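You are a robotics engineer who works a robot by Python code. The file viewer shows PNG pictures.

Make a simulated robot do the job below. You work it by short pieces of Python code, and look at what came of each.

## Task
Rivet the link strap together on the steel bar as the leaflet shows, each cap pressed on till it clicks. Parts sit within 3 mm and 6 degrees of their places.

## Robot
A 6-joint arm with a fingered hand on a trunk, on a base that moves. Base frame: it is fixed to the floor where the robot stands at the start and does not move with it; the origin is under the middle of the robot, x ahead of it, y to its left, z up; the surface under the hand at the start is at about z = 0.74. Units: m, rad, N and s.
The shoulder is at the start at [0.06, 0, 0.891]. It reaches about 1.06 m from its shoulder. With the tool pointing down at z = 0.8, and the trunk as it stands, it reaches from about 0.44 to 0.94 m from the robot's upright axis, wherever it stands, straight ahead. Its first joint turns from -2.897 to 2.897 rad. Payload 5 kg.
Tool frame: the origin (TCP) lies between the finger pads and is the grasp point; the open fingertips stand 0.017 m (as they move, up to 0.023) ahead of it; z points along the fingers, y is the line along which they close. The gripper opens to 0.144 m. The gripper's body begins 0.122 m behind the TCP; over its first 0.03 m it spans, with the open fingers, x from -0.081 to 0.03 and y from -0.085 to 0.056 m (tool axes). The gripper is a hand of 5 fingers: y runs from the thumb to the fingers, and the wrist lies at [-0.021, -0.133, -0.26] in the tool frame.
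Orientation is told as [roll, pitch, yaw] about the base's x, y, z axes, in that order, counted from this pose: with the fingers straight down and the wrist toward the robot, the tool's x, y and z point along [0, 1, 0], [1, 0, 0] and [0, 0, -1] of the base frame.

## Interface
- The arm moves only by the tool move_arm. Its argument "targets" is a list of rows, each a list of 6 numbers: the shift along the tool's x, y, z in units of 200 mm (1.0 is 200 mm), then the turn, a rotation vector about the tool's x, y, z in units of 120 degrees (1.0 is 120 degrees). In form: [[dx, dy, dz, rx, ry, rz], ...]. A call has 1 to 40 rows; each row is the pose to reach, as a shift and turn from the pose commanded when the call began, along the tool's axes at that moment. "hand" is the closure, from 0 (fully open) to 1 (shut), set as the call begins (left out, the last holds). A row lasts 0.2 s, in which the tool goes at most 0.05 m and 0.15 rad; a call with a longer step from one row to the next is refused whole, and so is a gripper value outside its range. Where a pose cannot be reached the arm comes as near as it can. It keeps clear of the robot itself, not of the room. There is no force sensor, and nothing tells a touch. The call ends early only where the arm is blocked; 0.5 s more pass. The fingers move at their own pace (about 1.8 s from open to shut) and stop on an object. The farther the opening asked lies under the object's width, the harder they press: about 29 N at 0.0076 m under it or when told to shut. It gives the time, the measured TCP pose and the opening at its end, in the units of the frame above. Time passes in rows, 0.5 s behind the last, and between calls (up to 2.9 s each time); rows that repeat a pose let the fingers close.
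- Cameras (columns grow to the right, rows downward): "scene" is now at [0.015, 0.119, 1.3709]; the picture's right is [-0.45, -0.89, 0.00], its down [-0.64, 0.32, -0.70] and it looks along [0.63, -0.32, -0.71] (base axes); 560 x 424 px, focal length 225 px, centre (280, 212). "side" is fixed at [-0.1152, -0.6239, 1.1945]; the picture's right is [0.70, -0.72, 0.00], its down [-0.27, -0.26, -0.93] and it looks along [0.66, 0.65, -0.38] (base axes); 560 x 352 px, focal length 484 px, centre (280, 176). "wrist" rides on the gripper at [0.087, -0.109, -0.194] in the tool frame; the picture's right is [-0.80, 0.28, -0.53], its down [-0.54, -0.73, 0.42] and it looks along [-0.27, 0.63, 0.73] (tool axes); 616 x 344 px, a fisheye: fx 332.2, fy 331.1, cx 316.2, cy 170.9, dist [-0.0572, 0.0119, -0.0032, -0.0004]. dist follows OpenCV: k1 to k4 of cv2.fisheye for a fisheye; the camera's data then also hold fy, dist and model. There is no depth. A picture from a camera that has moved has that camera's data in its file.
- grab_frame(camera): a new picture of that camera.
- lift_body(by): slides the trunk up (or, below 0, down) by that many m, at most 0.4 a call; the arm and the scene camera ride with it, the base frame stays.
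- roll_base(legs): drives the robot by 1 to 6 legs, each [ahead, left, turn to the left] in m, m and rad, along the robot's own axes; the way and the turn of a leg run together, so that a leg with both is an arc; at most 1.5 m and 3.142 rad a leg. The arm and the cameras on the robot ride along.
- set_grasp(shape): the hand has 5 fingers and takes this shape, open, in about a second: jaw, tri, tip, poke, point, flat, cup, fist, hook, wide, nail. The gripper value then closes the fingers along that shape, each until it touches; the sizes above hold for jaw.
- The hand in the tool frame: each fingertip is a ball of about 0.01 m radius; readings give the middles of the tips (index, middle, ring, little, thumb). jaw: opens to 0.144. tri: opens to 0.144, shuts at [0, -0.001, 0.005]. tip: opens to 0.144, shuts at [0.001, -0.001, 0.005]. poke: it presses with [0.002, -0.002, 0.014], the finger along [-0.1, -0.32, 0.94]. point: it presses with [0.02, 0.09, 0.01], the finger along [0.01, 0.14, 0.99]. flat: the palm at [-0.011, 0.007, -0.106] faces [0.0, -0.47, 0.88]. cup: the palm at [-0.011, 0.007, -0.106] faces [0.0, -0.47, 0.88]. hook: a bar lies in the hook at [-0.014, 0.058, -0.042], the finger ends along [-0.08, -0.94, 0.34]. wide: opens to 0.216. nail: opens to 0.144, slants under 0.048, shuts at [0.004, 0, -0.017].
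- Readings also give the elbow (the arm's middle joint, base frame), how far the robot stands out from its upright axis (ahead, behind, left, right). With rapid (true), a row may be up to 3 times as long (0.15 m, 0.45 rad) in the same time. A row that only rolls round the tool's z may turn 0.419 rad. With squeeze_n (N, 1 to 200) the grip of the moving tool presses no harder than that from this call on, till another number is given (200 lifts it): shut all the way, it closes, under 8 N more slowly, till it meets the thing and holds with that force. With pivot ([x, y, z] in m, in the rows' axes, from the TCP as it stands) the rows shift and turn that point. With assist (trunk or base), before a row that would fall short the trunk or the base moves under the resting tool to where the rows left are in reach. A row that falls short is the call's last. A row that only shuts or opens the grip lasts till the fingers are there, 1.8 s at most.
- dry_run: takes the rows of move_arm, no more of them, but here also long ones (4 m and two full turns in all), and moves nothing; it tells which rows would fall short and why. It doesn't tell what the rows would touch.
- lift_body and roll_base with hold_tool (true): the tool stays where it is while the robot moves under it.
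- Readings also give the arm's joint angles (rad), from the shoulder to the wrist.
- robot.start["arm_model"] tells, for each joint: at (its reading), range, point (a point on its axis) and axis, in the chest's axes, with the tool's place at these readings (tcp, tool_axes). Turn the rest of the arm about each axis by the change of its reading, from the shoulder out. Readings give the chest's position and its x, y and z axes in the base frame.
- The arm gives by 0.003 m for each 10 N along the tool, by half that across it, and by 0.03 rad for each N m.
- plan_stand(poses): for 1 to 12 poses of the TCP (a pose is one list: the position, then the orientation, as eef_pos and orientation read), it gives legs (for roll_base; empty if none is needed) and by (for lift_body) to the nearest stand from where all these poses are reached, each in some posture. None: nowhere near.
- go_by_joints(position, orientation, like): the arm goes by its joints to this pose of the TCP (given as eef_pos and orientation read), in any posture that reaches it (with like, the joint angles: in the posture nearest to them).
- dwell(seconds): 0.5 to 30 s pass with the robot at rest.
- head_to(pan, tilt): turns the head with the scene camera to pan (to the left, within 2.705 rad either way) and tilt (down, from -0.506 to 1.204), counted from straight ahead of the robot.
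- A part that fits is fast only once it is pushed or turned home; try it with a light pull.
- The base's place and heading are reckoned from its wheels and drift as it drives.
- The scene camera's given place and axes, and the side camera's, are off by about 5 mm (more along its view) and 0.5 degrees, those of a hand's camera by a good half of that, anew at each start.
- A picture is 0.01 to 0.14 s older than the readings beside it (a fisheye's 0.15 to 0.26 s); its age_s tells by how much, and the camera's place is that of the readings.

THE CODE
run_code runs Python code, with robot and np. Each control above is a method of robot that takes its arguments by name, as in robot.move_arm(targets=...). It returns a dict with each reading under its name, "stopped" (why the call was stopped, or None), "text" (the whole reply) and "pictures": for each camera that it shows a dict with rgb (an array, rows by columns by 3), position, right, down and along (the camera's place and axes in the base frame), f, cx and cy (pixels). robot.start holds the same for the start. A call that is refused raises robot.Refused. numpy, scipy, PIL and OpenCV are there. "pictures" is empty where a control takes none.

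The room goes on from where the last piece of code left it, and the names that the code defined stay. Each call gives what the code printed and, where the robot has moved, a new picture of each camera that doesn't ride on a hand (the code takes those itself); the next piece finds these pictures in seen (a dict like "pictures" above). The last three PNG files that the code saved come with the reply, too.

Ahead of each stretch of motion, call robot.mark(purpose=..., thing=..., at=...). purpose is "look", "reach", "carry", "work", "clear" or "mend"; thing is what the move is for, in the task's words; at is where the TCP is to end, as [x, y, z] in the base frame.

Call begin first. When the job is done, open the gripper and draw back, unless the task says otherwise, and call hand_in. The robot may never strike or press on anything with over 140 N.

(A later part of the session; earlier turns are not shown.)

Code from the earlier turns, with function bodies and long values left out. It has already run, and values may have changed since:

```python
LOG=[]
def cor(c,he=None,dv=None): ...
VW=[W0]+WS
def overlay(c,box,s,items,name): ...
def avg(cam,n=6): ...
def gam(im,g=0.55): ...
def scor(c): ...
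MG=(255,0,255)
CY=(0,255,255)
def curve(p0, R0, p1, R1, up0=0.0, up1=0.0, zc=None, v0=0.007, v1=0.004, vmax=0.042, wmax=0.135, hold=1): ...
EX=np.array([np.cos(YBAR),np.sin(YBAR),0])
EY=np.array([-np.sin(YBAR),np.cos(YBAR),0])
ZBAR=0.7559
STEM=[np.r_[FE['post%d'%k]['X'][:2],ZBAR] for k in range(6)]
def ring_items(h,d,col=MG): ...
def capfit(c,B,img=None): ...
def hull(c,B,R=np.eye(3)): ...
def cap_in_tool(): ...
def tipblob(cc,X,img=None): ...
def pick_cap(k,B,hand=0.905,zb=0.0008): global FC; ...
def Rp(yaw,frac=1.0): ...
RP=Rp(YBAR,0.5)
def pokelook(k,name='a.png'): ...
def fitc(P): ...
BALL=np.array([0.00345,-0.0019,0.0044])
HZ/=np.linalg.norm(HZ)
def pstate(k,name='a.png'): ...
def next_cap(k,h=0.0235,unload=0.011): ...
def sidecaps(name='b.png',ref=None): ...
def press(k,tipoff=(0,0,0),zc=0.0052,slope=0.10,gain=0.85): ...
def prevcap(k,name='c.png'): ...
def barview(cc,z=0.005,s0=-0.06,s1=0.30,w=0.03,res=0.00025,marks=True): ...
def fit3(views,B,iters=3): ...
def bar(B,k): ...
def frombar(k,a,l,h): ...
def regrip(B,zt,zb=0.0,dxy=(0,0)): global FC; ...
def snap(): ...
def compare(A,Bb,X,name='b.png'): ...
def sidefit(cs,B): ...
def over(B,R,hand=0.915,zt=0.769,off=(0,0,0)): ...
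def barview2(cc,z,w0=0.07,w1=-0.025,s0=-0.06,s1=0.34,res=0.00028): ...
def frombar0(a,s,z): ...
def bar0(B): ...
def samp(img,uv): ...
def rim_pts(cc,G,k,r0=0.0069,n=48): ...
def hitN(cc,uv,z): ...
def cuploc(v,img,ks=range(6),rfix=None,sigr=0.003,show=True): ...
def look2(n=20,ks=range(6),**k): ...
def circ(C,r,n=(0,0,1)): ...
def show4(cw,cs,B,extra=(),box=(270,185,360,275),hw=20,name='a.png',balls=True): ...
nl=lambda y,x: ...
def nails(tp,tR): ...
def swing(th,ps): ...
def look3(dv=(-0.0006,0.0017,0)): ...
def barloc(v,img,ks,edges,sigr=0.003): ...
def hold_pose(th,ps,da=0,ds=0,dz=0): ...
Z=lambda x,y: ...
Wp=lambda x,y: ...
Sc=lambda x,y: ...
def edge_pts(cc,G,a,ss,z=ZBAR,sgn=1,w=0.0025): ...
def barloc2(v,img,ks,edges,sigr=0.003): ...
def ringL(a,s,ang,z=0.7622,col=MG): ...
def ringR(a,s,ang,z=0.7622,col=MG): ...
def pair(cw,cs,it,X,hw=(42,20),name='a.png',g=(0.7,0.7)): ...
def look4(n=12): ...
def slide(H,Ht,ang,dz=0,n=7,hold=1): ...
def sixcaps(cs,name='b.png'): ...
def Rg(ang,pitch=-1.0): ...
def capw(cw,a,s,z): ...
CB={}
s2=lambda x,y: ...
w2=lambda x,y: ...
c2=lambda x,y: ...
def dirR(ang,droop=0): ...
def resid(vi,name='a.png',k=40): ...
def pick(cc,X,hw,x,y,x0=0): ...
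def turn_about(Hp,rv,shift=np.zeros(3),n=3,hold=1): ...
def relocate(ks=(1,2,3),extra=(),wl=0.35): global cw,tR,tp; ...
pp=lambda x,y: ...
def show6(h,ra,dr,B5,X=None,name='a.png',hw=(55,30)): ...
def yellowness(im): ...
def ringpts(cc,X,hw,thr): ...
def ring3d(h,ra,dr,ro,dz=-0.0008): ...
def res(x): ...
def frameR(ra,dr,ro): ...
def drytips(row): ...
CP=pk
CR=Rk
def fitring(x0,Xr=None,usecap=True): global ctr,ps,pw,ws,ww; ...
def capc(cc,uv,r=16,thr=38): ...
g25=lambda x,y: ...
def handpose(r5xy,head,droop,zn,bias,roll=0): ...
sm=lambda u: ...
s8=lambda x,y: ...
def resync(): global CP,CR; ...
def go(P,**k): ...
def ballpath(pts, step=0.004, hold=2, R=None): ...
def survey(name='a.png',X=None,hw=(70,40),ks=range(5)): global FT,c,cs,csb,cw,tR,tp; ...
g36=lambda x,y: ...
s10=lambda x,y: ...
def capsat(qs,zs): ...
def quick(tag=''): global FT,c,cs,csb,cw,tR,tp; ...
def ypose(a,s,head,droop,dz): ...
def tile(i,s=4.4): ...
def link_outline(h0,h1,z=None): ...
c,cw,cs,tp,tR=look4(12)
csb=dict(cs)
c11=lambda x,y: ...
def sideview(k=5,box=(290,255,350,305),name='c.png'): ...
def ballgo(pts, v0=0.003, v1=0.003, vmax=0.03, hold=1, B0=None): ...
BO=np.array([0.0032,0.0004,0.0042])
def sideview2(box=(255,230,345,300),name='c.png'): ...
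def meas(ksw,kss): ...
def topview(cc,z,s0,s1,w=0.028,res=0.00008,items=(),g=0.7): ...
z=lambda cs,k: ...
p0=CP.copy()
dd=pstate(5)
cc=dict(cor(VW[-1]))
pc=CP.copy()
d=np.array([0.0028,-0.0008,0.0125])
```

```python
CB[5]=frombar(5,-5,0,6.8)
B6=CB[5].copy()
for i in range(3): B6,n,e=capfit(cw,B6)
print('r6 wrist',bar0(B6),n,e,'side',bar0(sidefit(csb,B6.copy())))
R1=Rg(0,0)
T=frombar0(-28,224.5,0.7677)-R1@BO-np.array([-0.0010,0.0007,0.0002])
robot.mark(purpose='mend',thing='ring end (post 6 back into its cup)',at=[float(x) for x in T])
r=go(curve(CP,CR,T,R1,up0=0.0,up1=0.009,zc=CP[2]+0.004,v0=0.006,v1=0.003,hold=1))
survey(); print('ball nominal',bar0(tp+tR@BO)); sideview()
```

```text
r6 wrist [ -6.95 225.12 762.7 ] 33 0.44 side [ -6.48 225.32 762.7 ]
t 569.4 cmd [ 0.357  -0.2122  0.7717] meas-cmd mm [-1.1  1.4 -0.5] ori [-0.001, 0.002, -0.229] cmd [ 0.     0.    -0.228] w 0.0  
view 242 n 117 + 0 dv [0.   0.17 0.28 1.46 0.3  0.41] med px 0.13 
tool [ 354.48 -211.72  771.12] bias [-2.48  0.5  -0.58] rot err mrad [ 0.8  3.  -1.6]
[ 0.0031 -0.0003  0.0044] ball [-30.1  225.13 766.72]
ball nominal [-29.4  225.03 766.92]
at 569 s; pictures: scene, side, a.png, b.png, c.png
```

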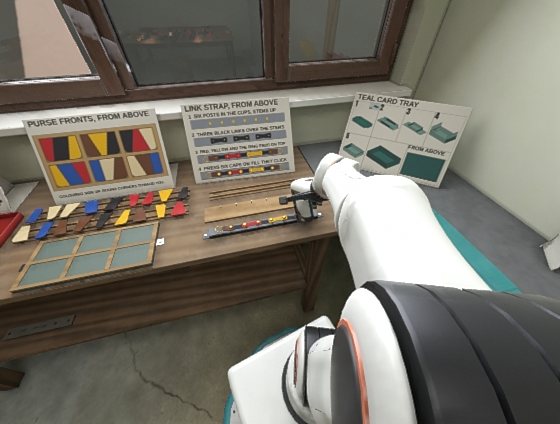

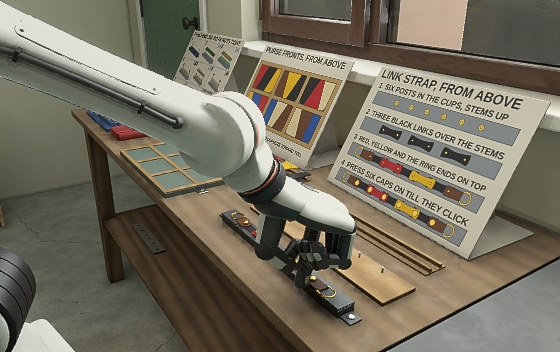

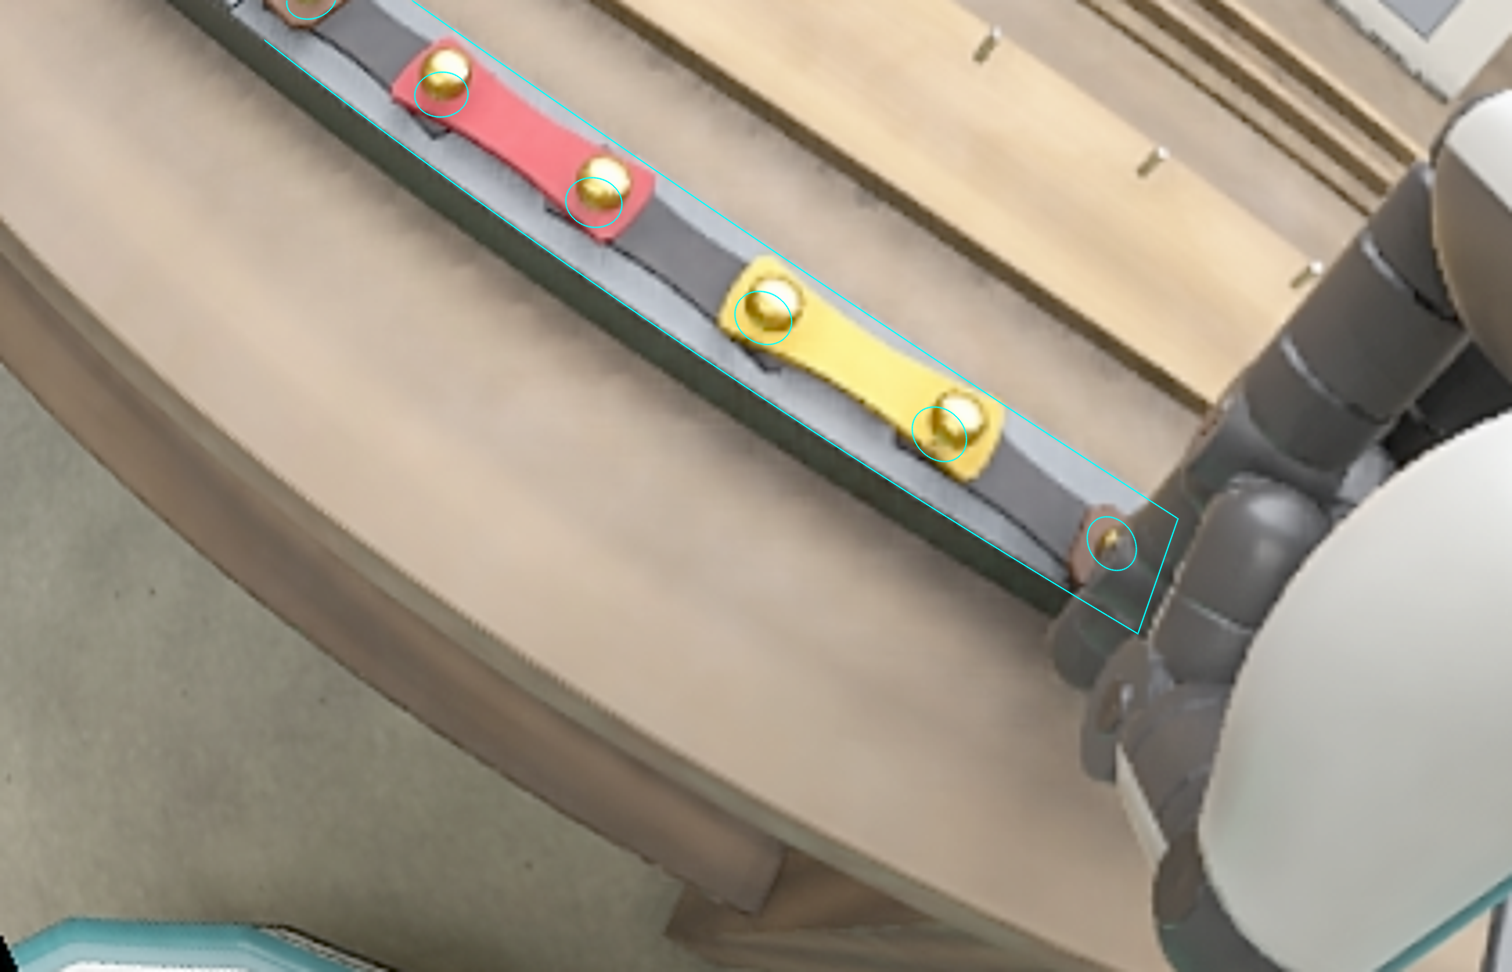

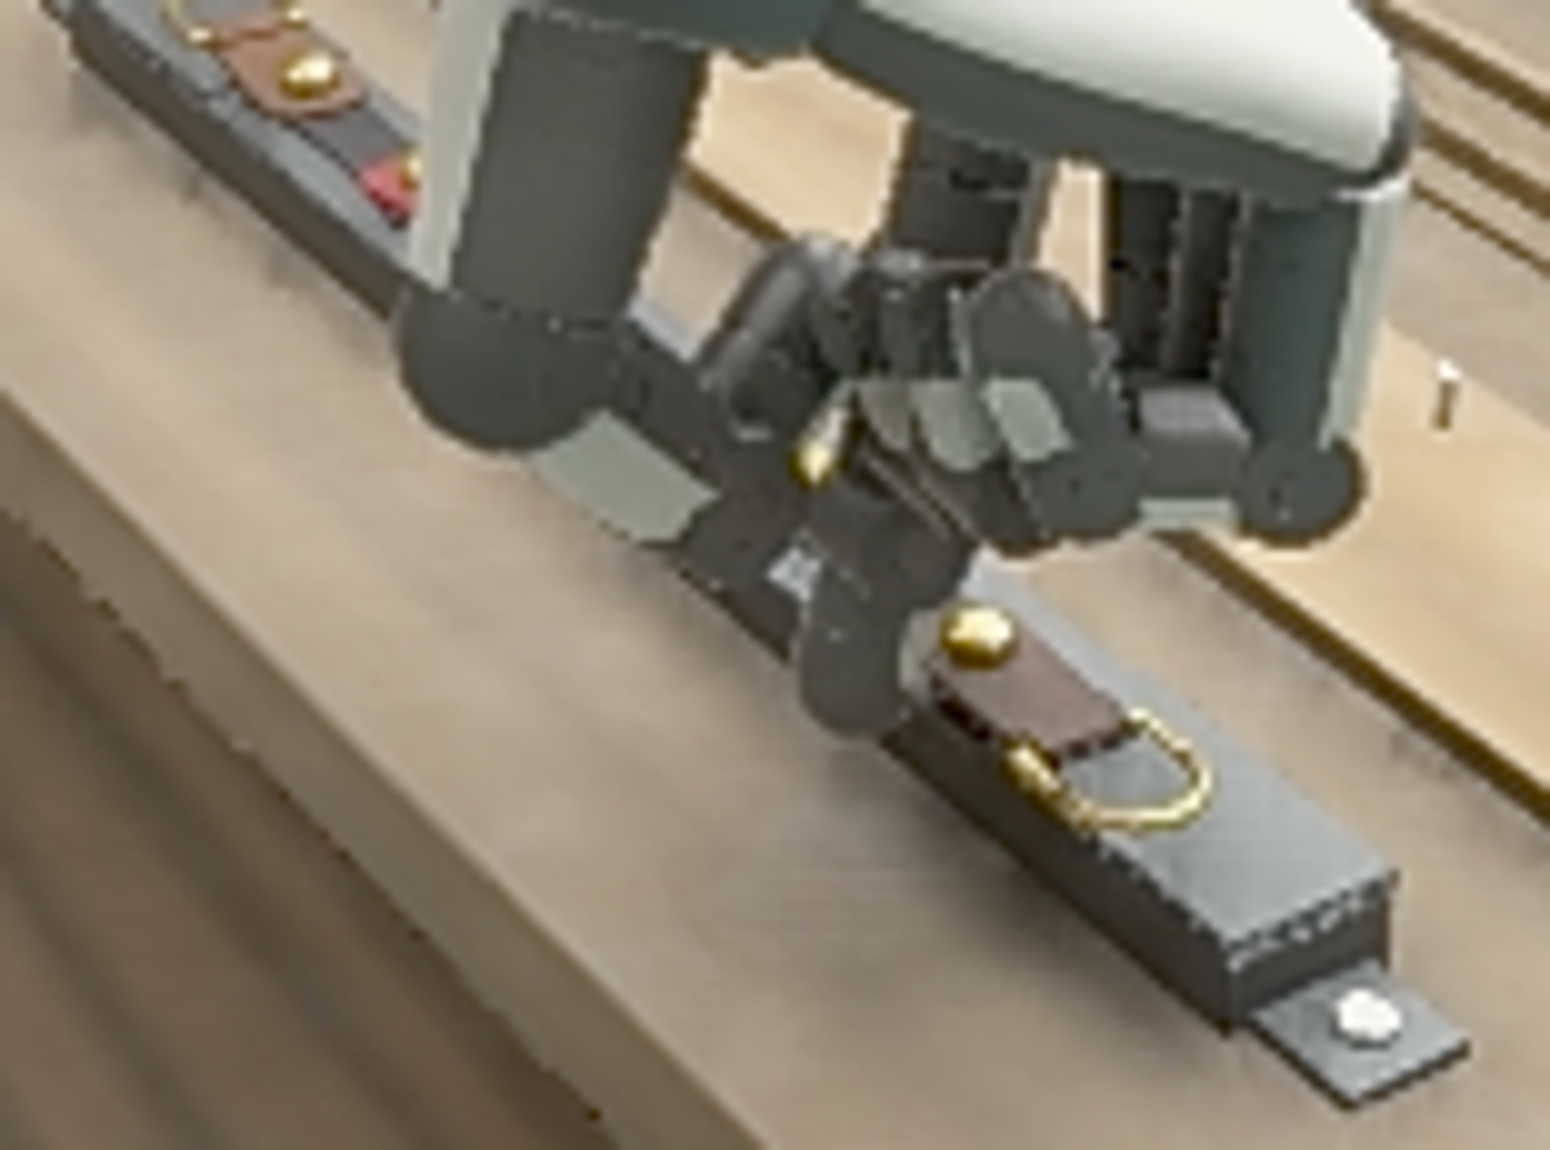

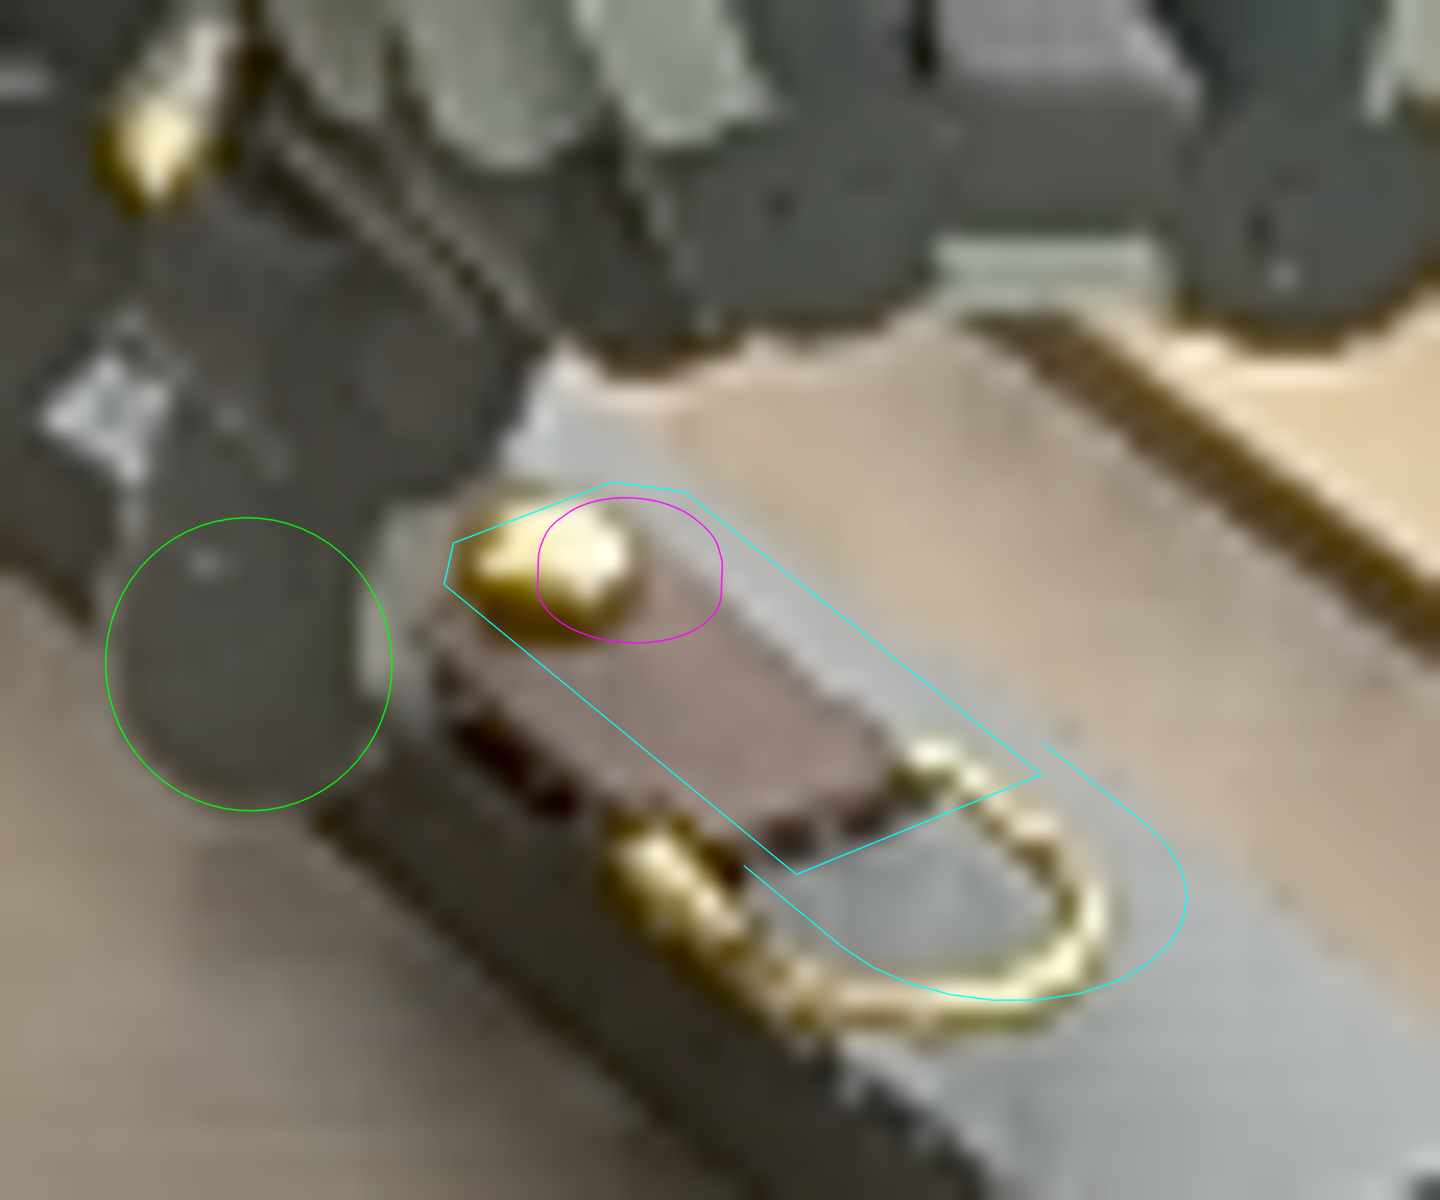

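```python
P=ballgo([(-26,229,0.7672),(-18.3,229.3,0.7672)],v0=0.002,v1=0.0009,vmax=0.0022,hold=2)
robot.mark(purpose='mend',thing='ring end (post 6 back into its cup)',at=[float(x) for x in P[-1][0]])
r=go(P)
survey(); print('ball nominal',bar0(tp+tR@BO)); sideview(); CB[5]=frombar(5,0,0,5); meas([2,3,4],[5])
```

```text
t 571.3 cmd [ 0.3668 -0.2189  0.772 ] meas-cmd mm [-0.7  1.2 -0.6] ori [-0.001, 0.002, -0.229] cmd [ 0.     0.    -0.228] w 0.0  
view 243 n 127 + 0 dv [ 0.65 -1.34 -0.36  0.39 -0.15 -0.25] med px 0.19 
tool [ 365.39 -218.42  771.56] bias [-1.42  0.46 -0.42] rot err mrad [ 0.1  2.9 -1. ]
[ 0.004  -0.0016  0.0033] ball [-19.26 228.29 768.26]
ball nominal [-17.26 229.1  767.36]
0.7609 w3 [ 0.56 90.58] n38 e0.22 | w4 [  0.84 135.05] n40 e0.38 | w5 [  1.87 180.13] n33 e0.36 | s6 [  0.23 222.15]
0.7627 w3 [-0.51 91.04] n39 e0.31 | w4 [ -0.25 135.16] n40 e0.37 | w5 [  0.89 179.85] n38 e0.27 | s6 [ -1.37 224.28]
at 571 s; pictures: scene, side, a.png, b.png, c.png
```

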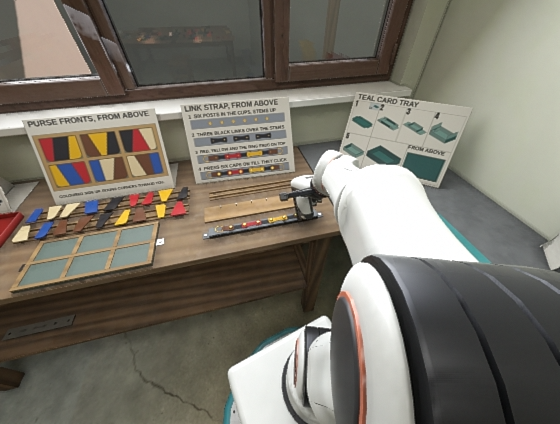

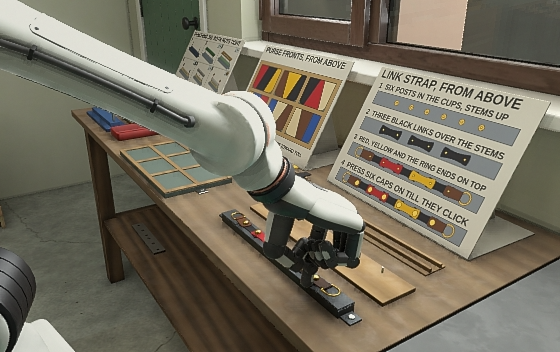

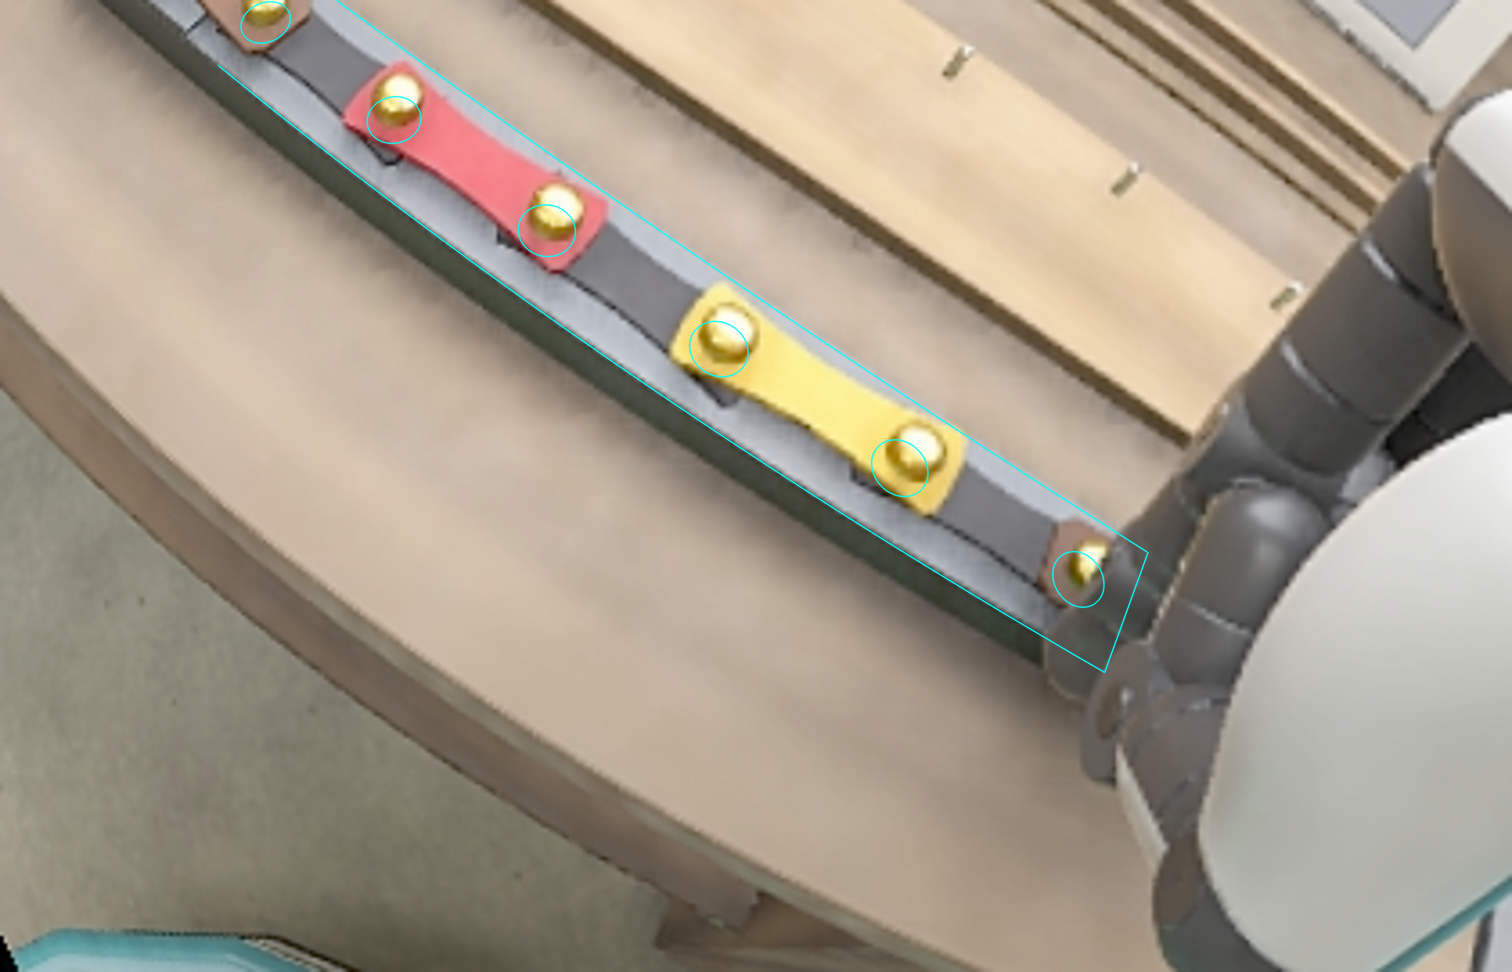

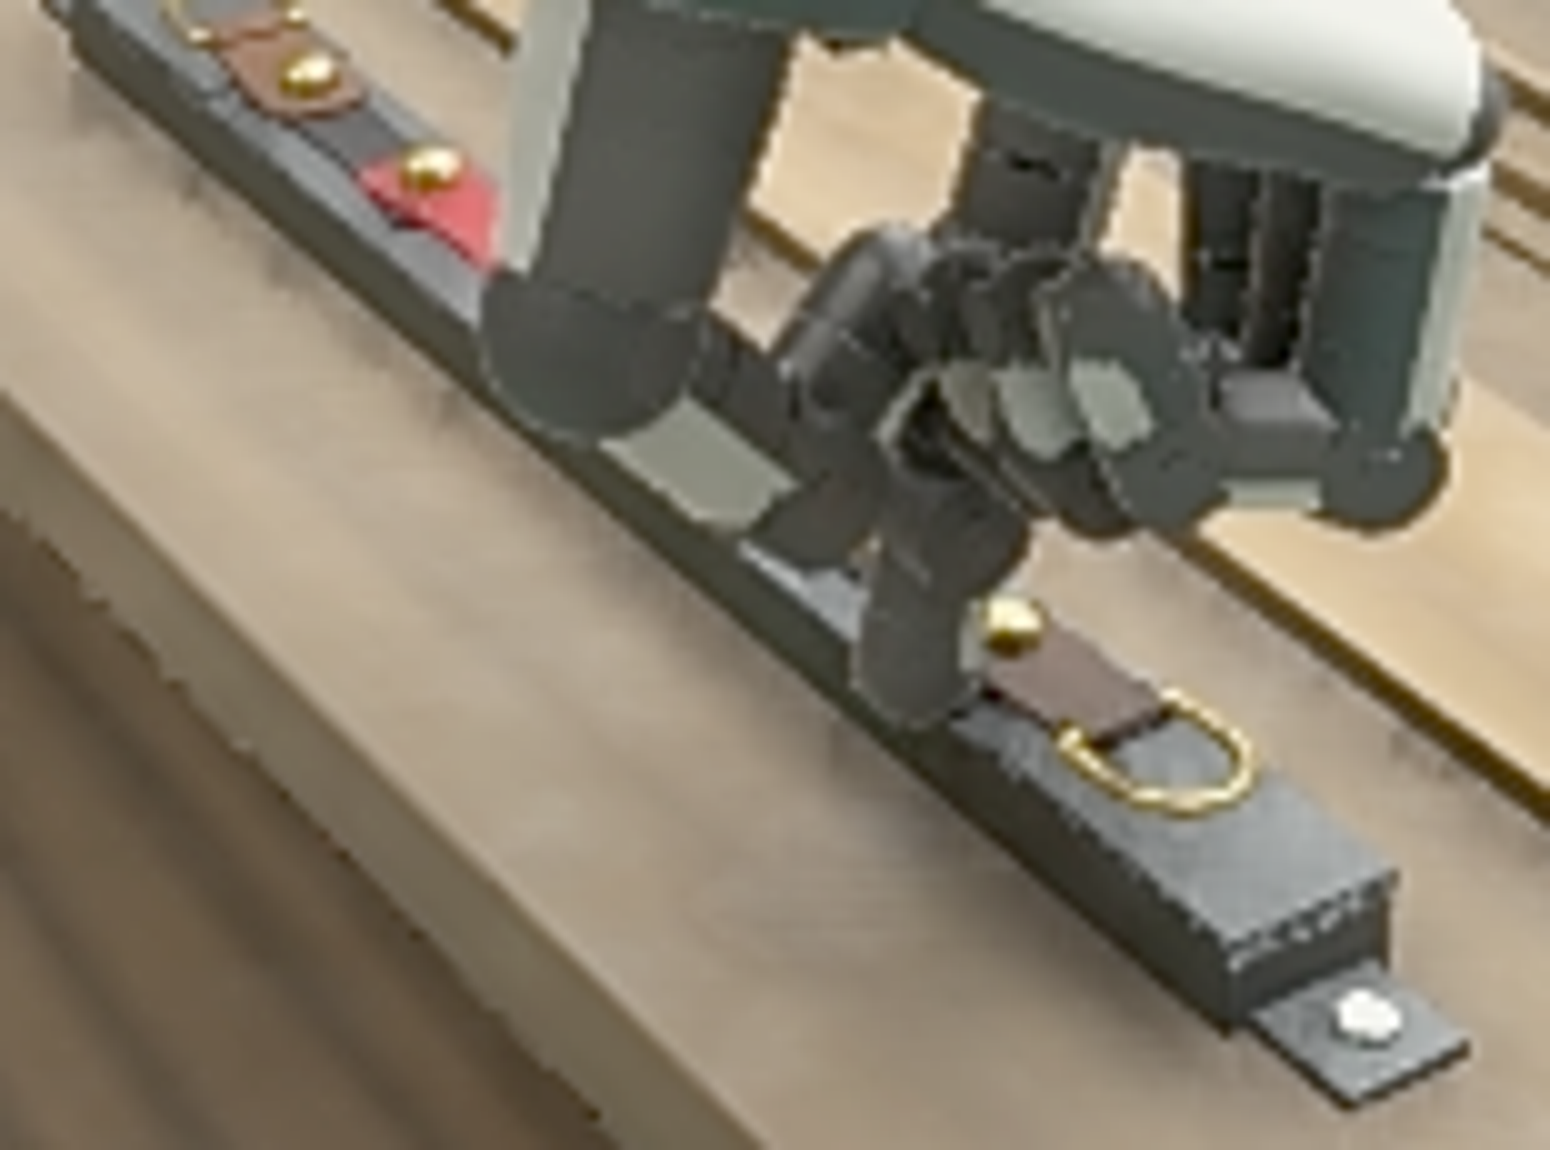

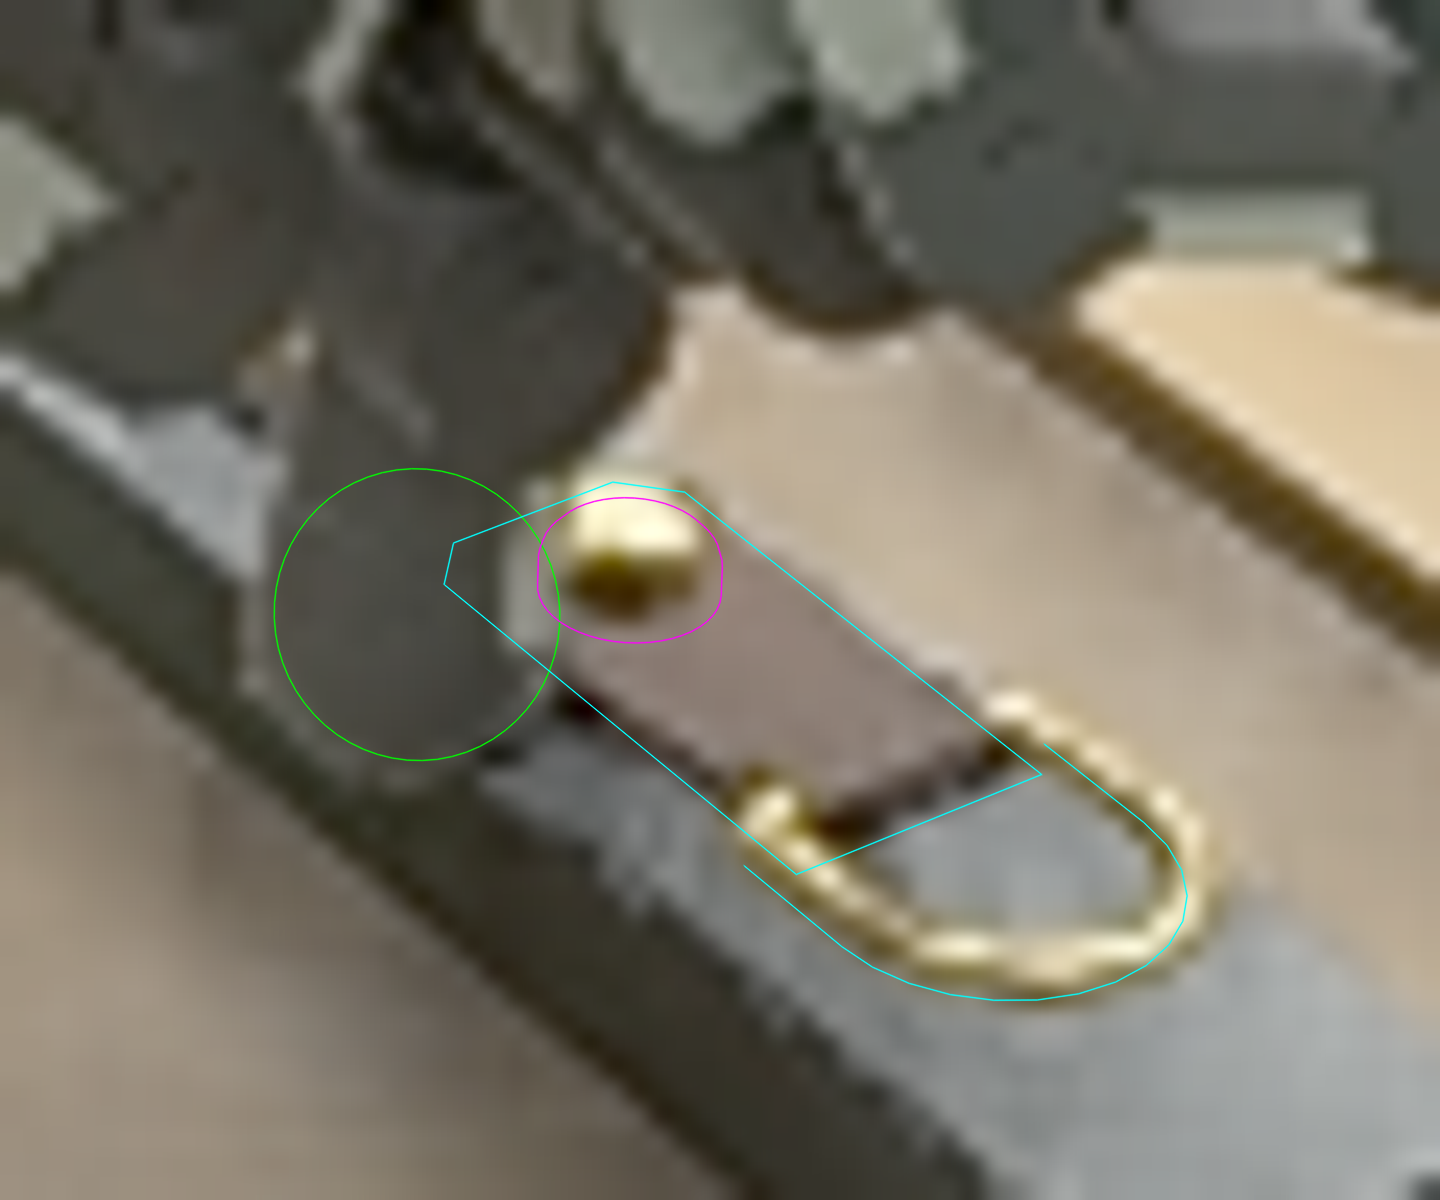

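```python
for z in (0.7609,0.7627):
    B6=frombar0(-0.5,224.3,z)
    for i in range(3): B6,n,e=capfit(cw,B6)
    print('r6 wrist',bar0(B6),n,e)
d=0.0015*EX-0.001*EY
robot.mark(purpose='mend',thing='ring end (post 6 back into its cup)',at=[float(x) for x in CP+d])
r=go([(CP+d*f,CR) for f in (0.35,0.7,1,1,1)])
survey(); print('ball nominal',bar0(tp+tR@BO)); sideview(); meas([2,3,4,5],[5])
```

```text
r6 wrist [ -0.12 225.55 760.9 ] 19 0.17
r6 wrist [ -1.13 224.98 762.7 ] 19 0.27
t 572.4 cmd [ 0.368  -0.2202  0.772 ] meas-cmd mm [-1.2 -0.5  0.8] ori [-0.001, 0.002, -0.229] cmd [ 0.     0.    -0.228] w 0.0  
view 244 n 123 + 0 dv [-0.21 -0.25  1.23 -0.21 -1.33 -0.06] med px 0.15 
tool [ 366.7  -219.85  772.33] bias [-1.35  0.35  0.35] rot err mrad [ 0.3  2.8 -0.7]
[0.0027 0.0011 0.0042] ball [-14.97 230.69 768.13]
ball nominal [-15.67 230.19 768.13]
0.7609 w3 [ 0.63 90.57] n39 e0.25 | w4 [  0.8  135.16] n40 e0.37 | w5 [  1.01 180.36] n38 e0.44 | w6 [  0.25 225.25] n21 e0.13 | s6 [  0.74 225.09]
0.7627 w3 [-0.45 91.08] n39 e0.31 | w4 [ -0.31 135.27] n40 e0.25 | w5 [  0.57 179.92] n36 e0.36 | w6 [ -0.86 224.66] n22 e0.27 | s6 [ -0.85 227.04]
at 573 s; pictures: scene, side, a.png, b.png, c.png
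```

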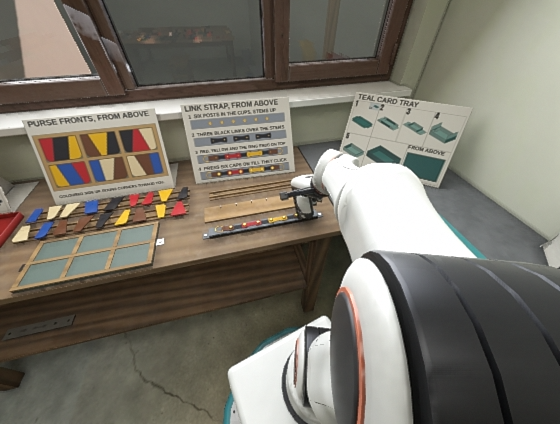

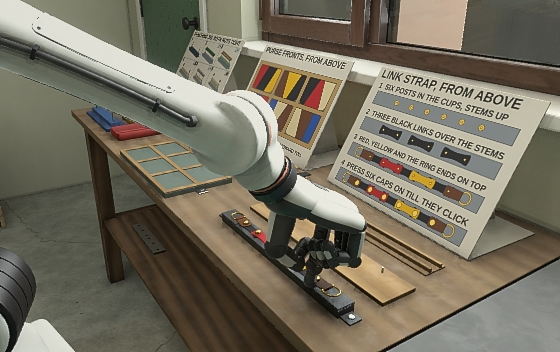

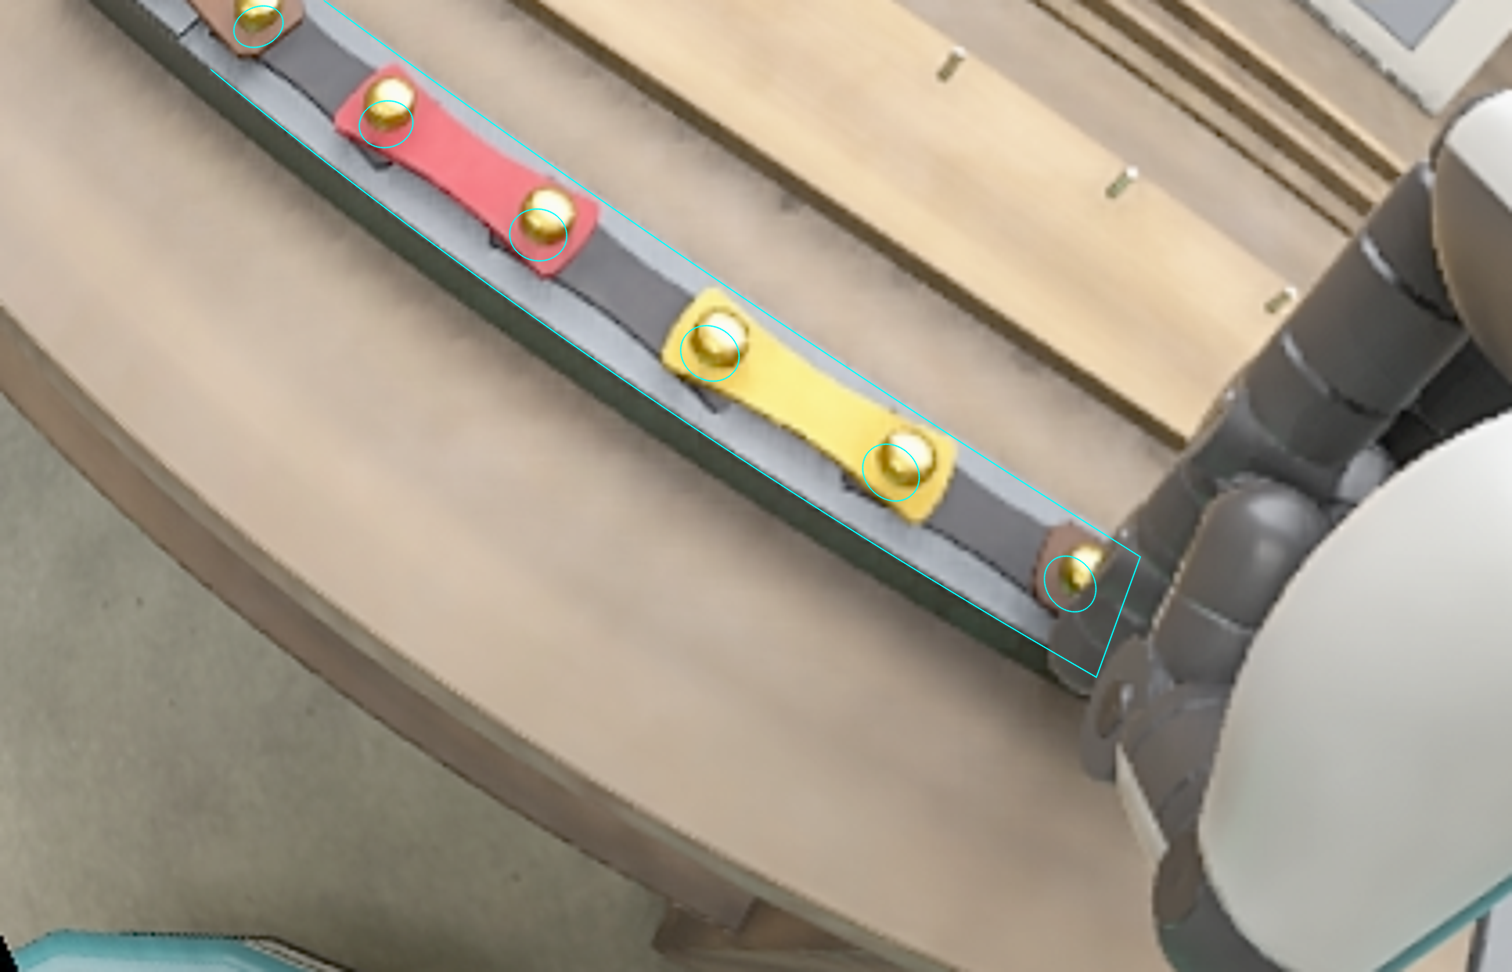

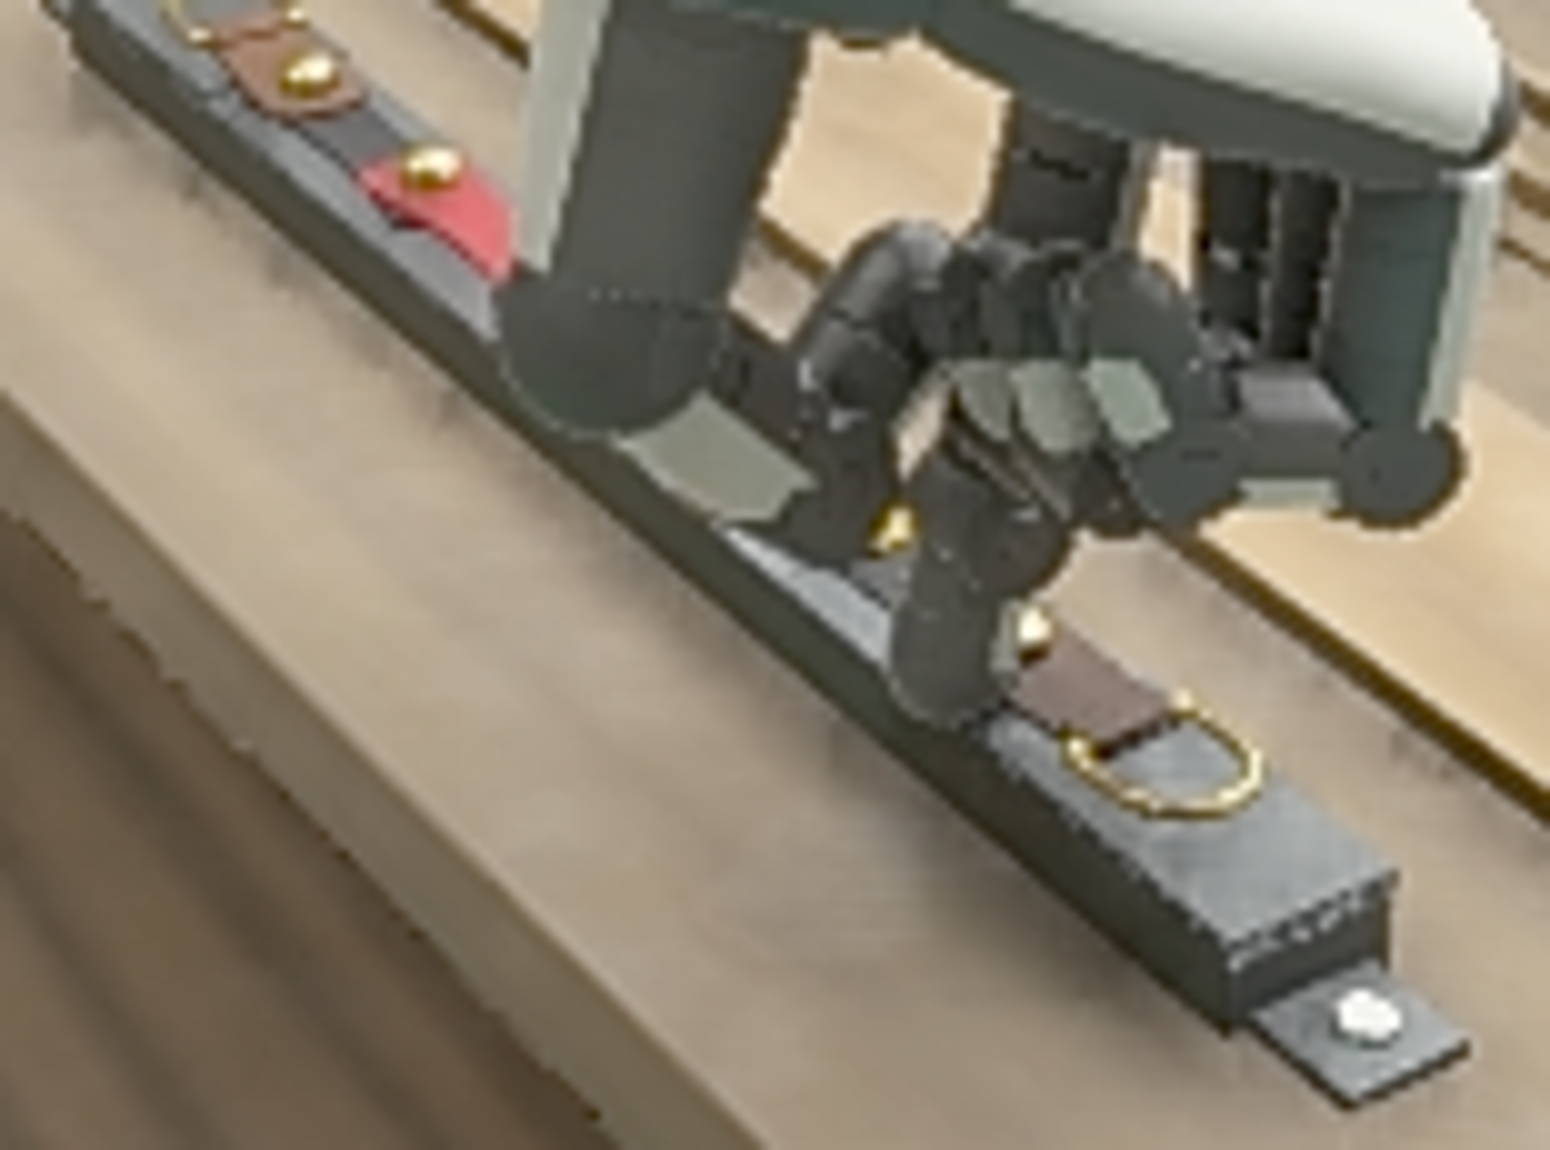

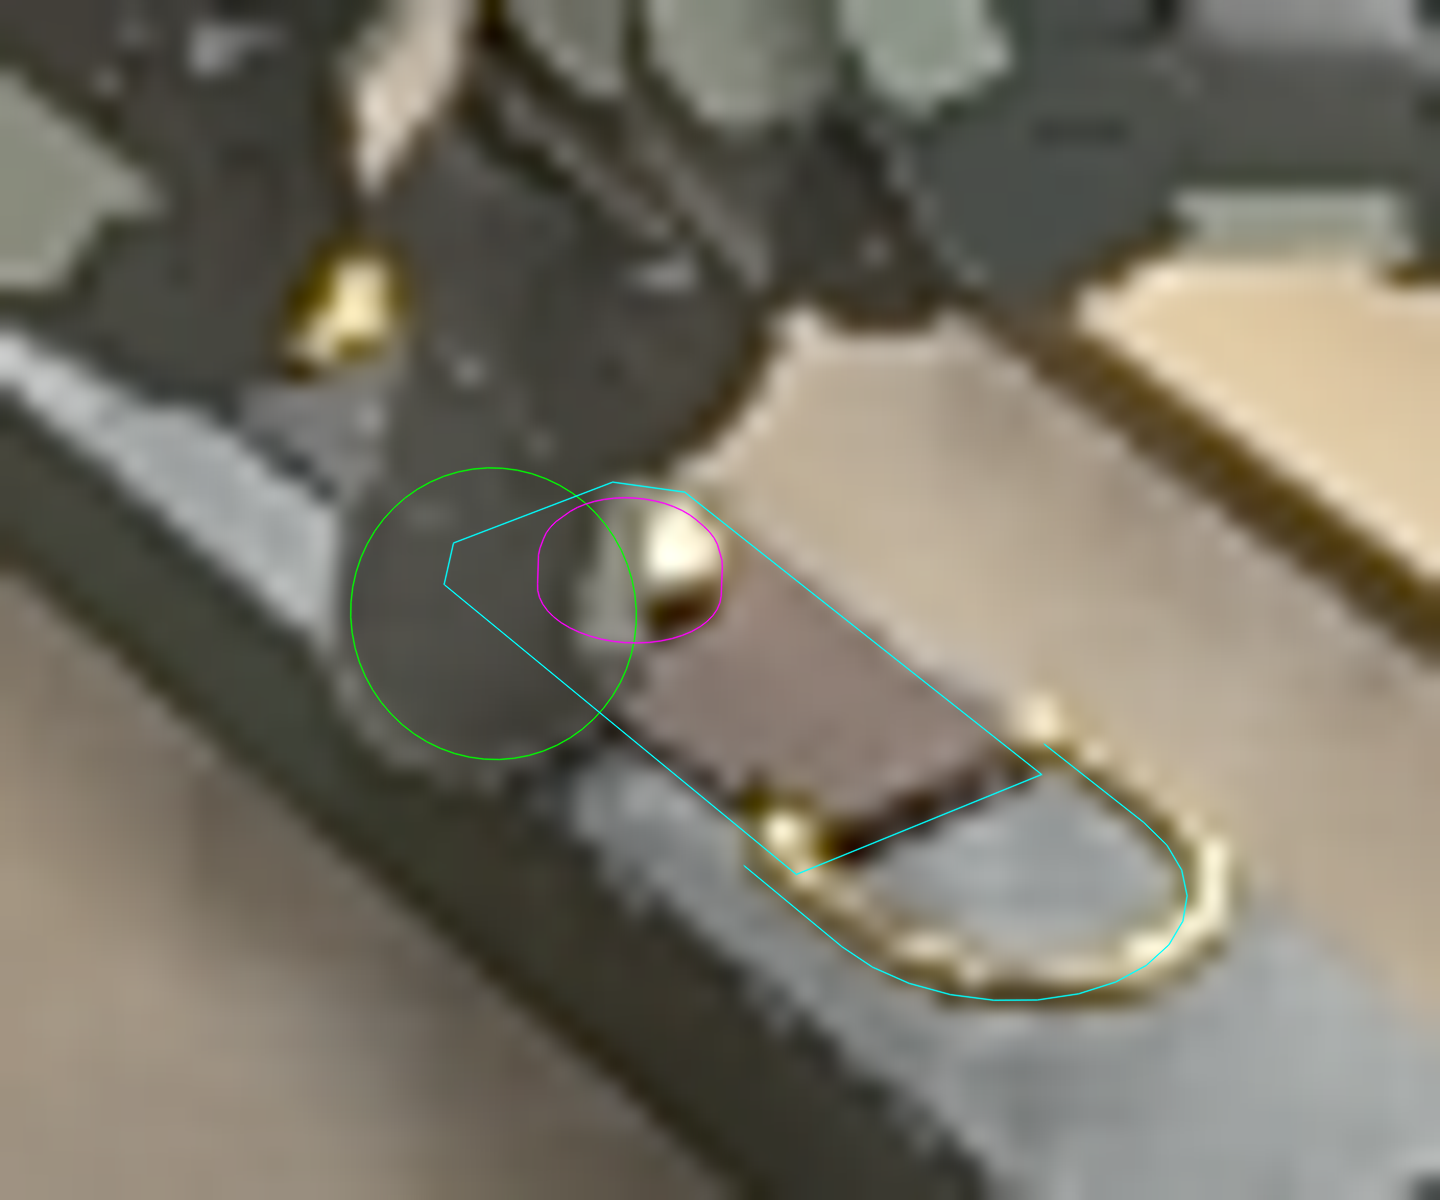

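```python
for k,(a,s) in enumerate([(-0.2,0.1),(0.1,45.2),(0.6,90.5),(0.8,135.2),(1.0,180.4),(0.4,225.1)]): STEM[k]=frombar0(a,s,ZBAR)
def hover(k,bias=(-0.0010,0.0004,0.0)): return STEM[k]+[0,0,0.0232]-RP@BALL-np.array(bias)-0.0015*HZ
tgt=hover(4)
robot.mark(purpose='mend',thing='cap 5 (press it again)',at=[float(x) for x in tgt])
a=CP-0.003*EX+[0,0,0.003]
r=go([(a,CR)]+curve(a,CR,tgt,RP,up0=0.012,up1=0.003,zc=tgt[2]+0.009,v0=0.006,v1=0.003,hold=2))
def hstate(k):
    global d
    d=pstate(k); survey(name='b.png') if False else None
    cc=dict(cor(VW[-1])); cc['rgb']=gam(cc['rgb'],0.65); overlay(cc,(0,60,420,330),3.6,[(hull(cc,frombar(j,0,0,5)),CY) for j in range(6)],'b.png')
    cs=scor(avg('side',16)); cs['cy']-=0.4; cs['rgb']=gam(cs['rgb'],0.6)
    overlay(cs,(225,205,350,305),12,[(hull(cs,frombar(j,0,0,5.0)),MG) for j in range(6)]+ring_items(frombar(5,0,0,5.0),-EY,CY)[2:],'c.png')
hstate(4)
```

```text
t 574.4 cmd [ 0.3951 -0.1764  0.7836] meas-cmd mm [ 0.6 -0.6  0.9] ori [0.05, -0.162, -0.234] cmd [ 0.052 -0.163 -0.232] w 0.0  
view 245 n 250 + 0 dv [ 1.24 -0.45 -0.18 -1.85  2.13 -0.67] med px 0.08 
tool [ 394.89 -176.09  783.79] bias [-0.2   0.34  0.22] rot err mrad [-3.1  6.3 -3.3]
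tip [0.0027, 0.0011, 0.0042] ball - stem foot [-0.71 -0.18 23.41] force ~ 1.7 N
at 574 s; pictures: scene, side, a.png, b.png, c.png
```

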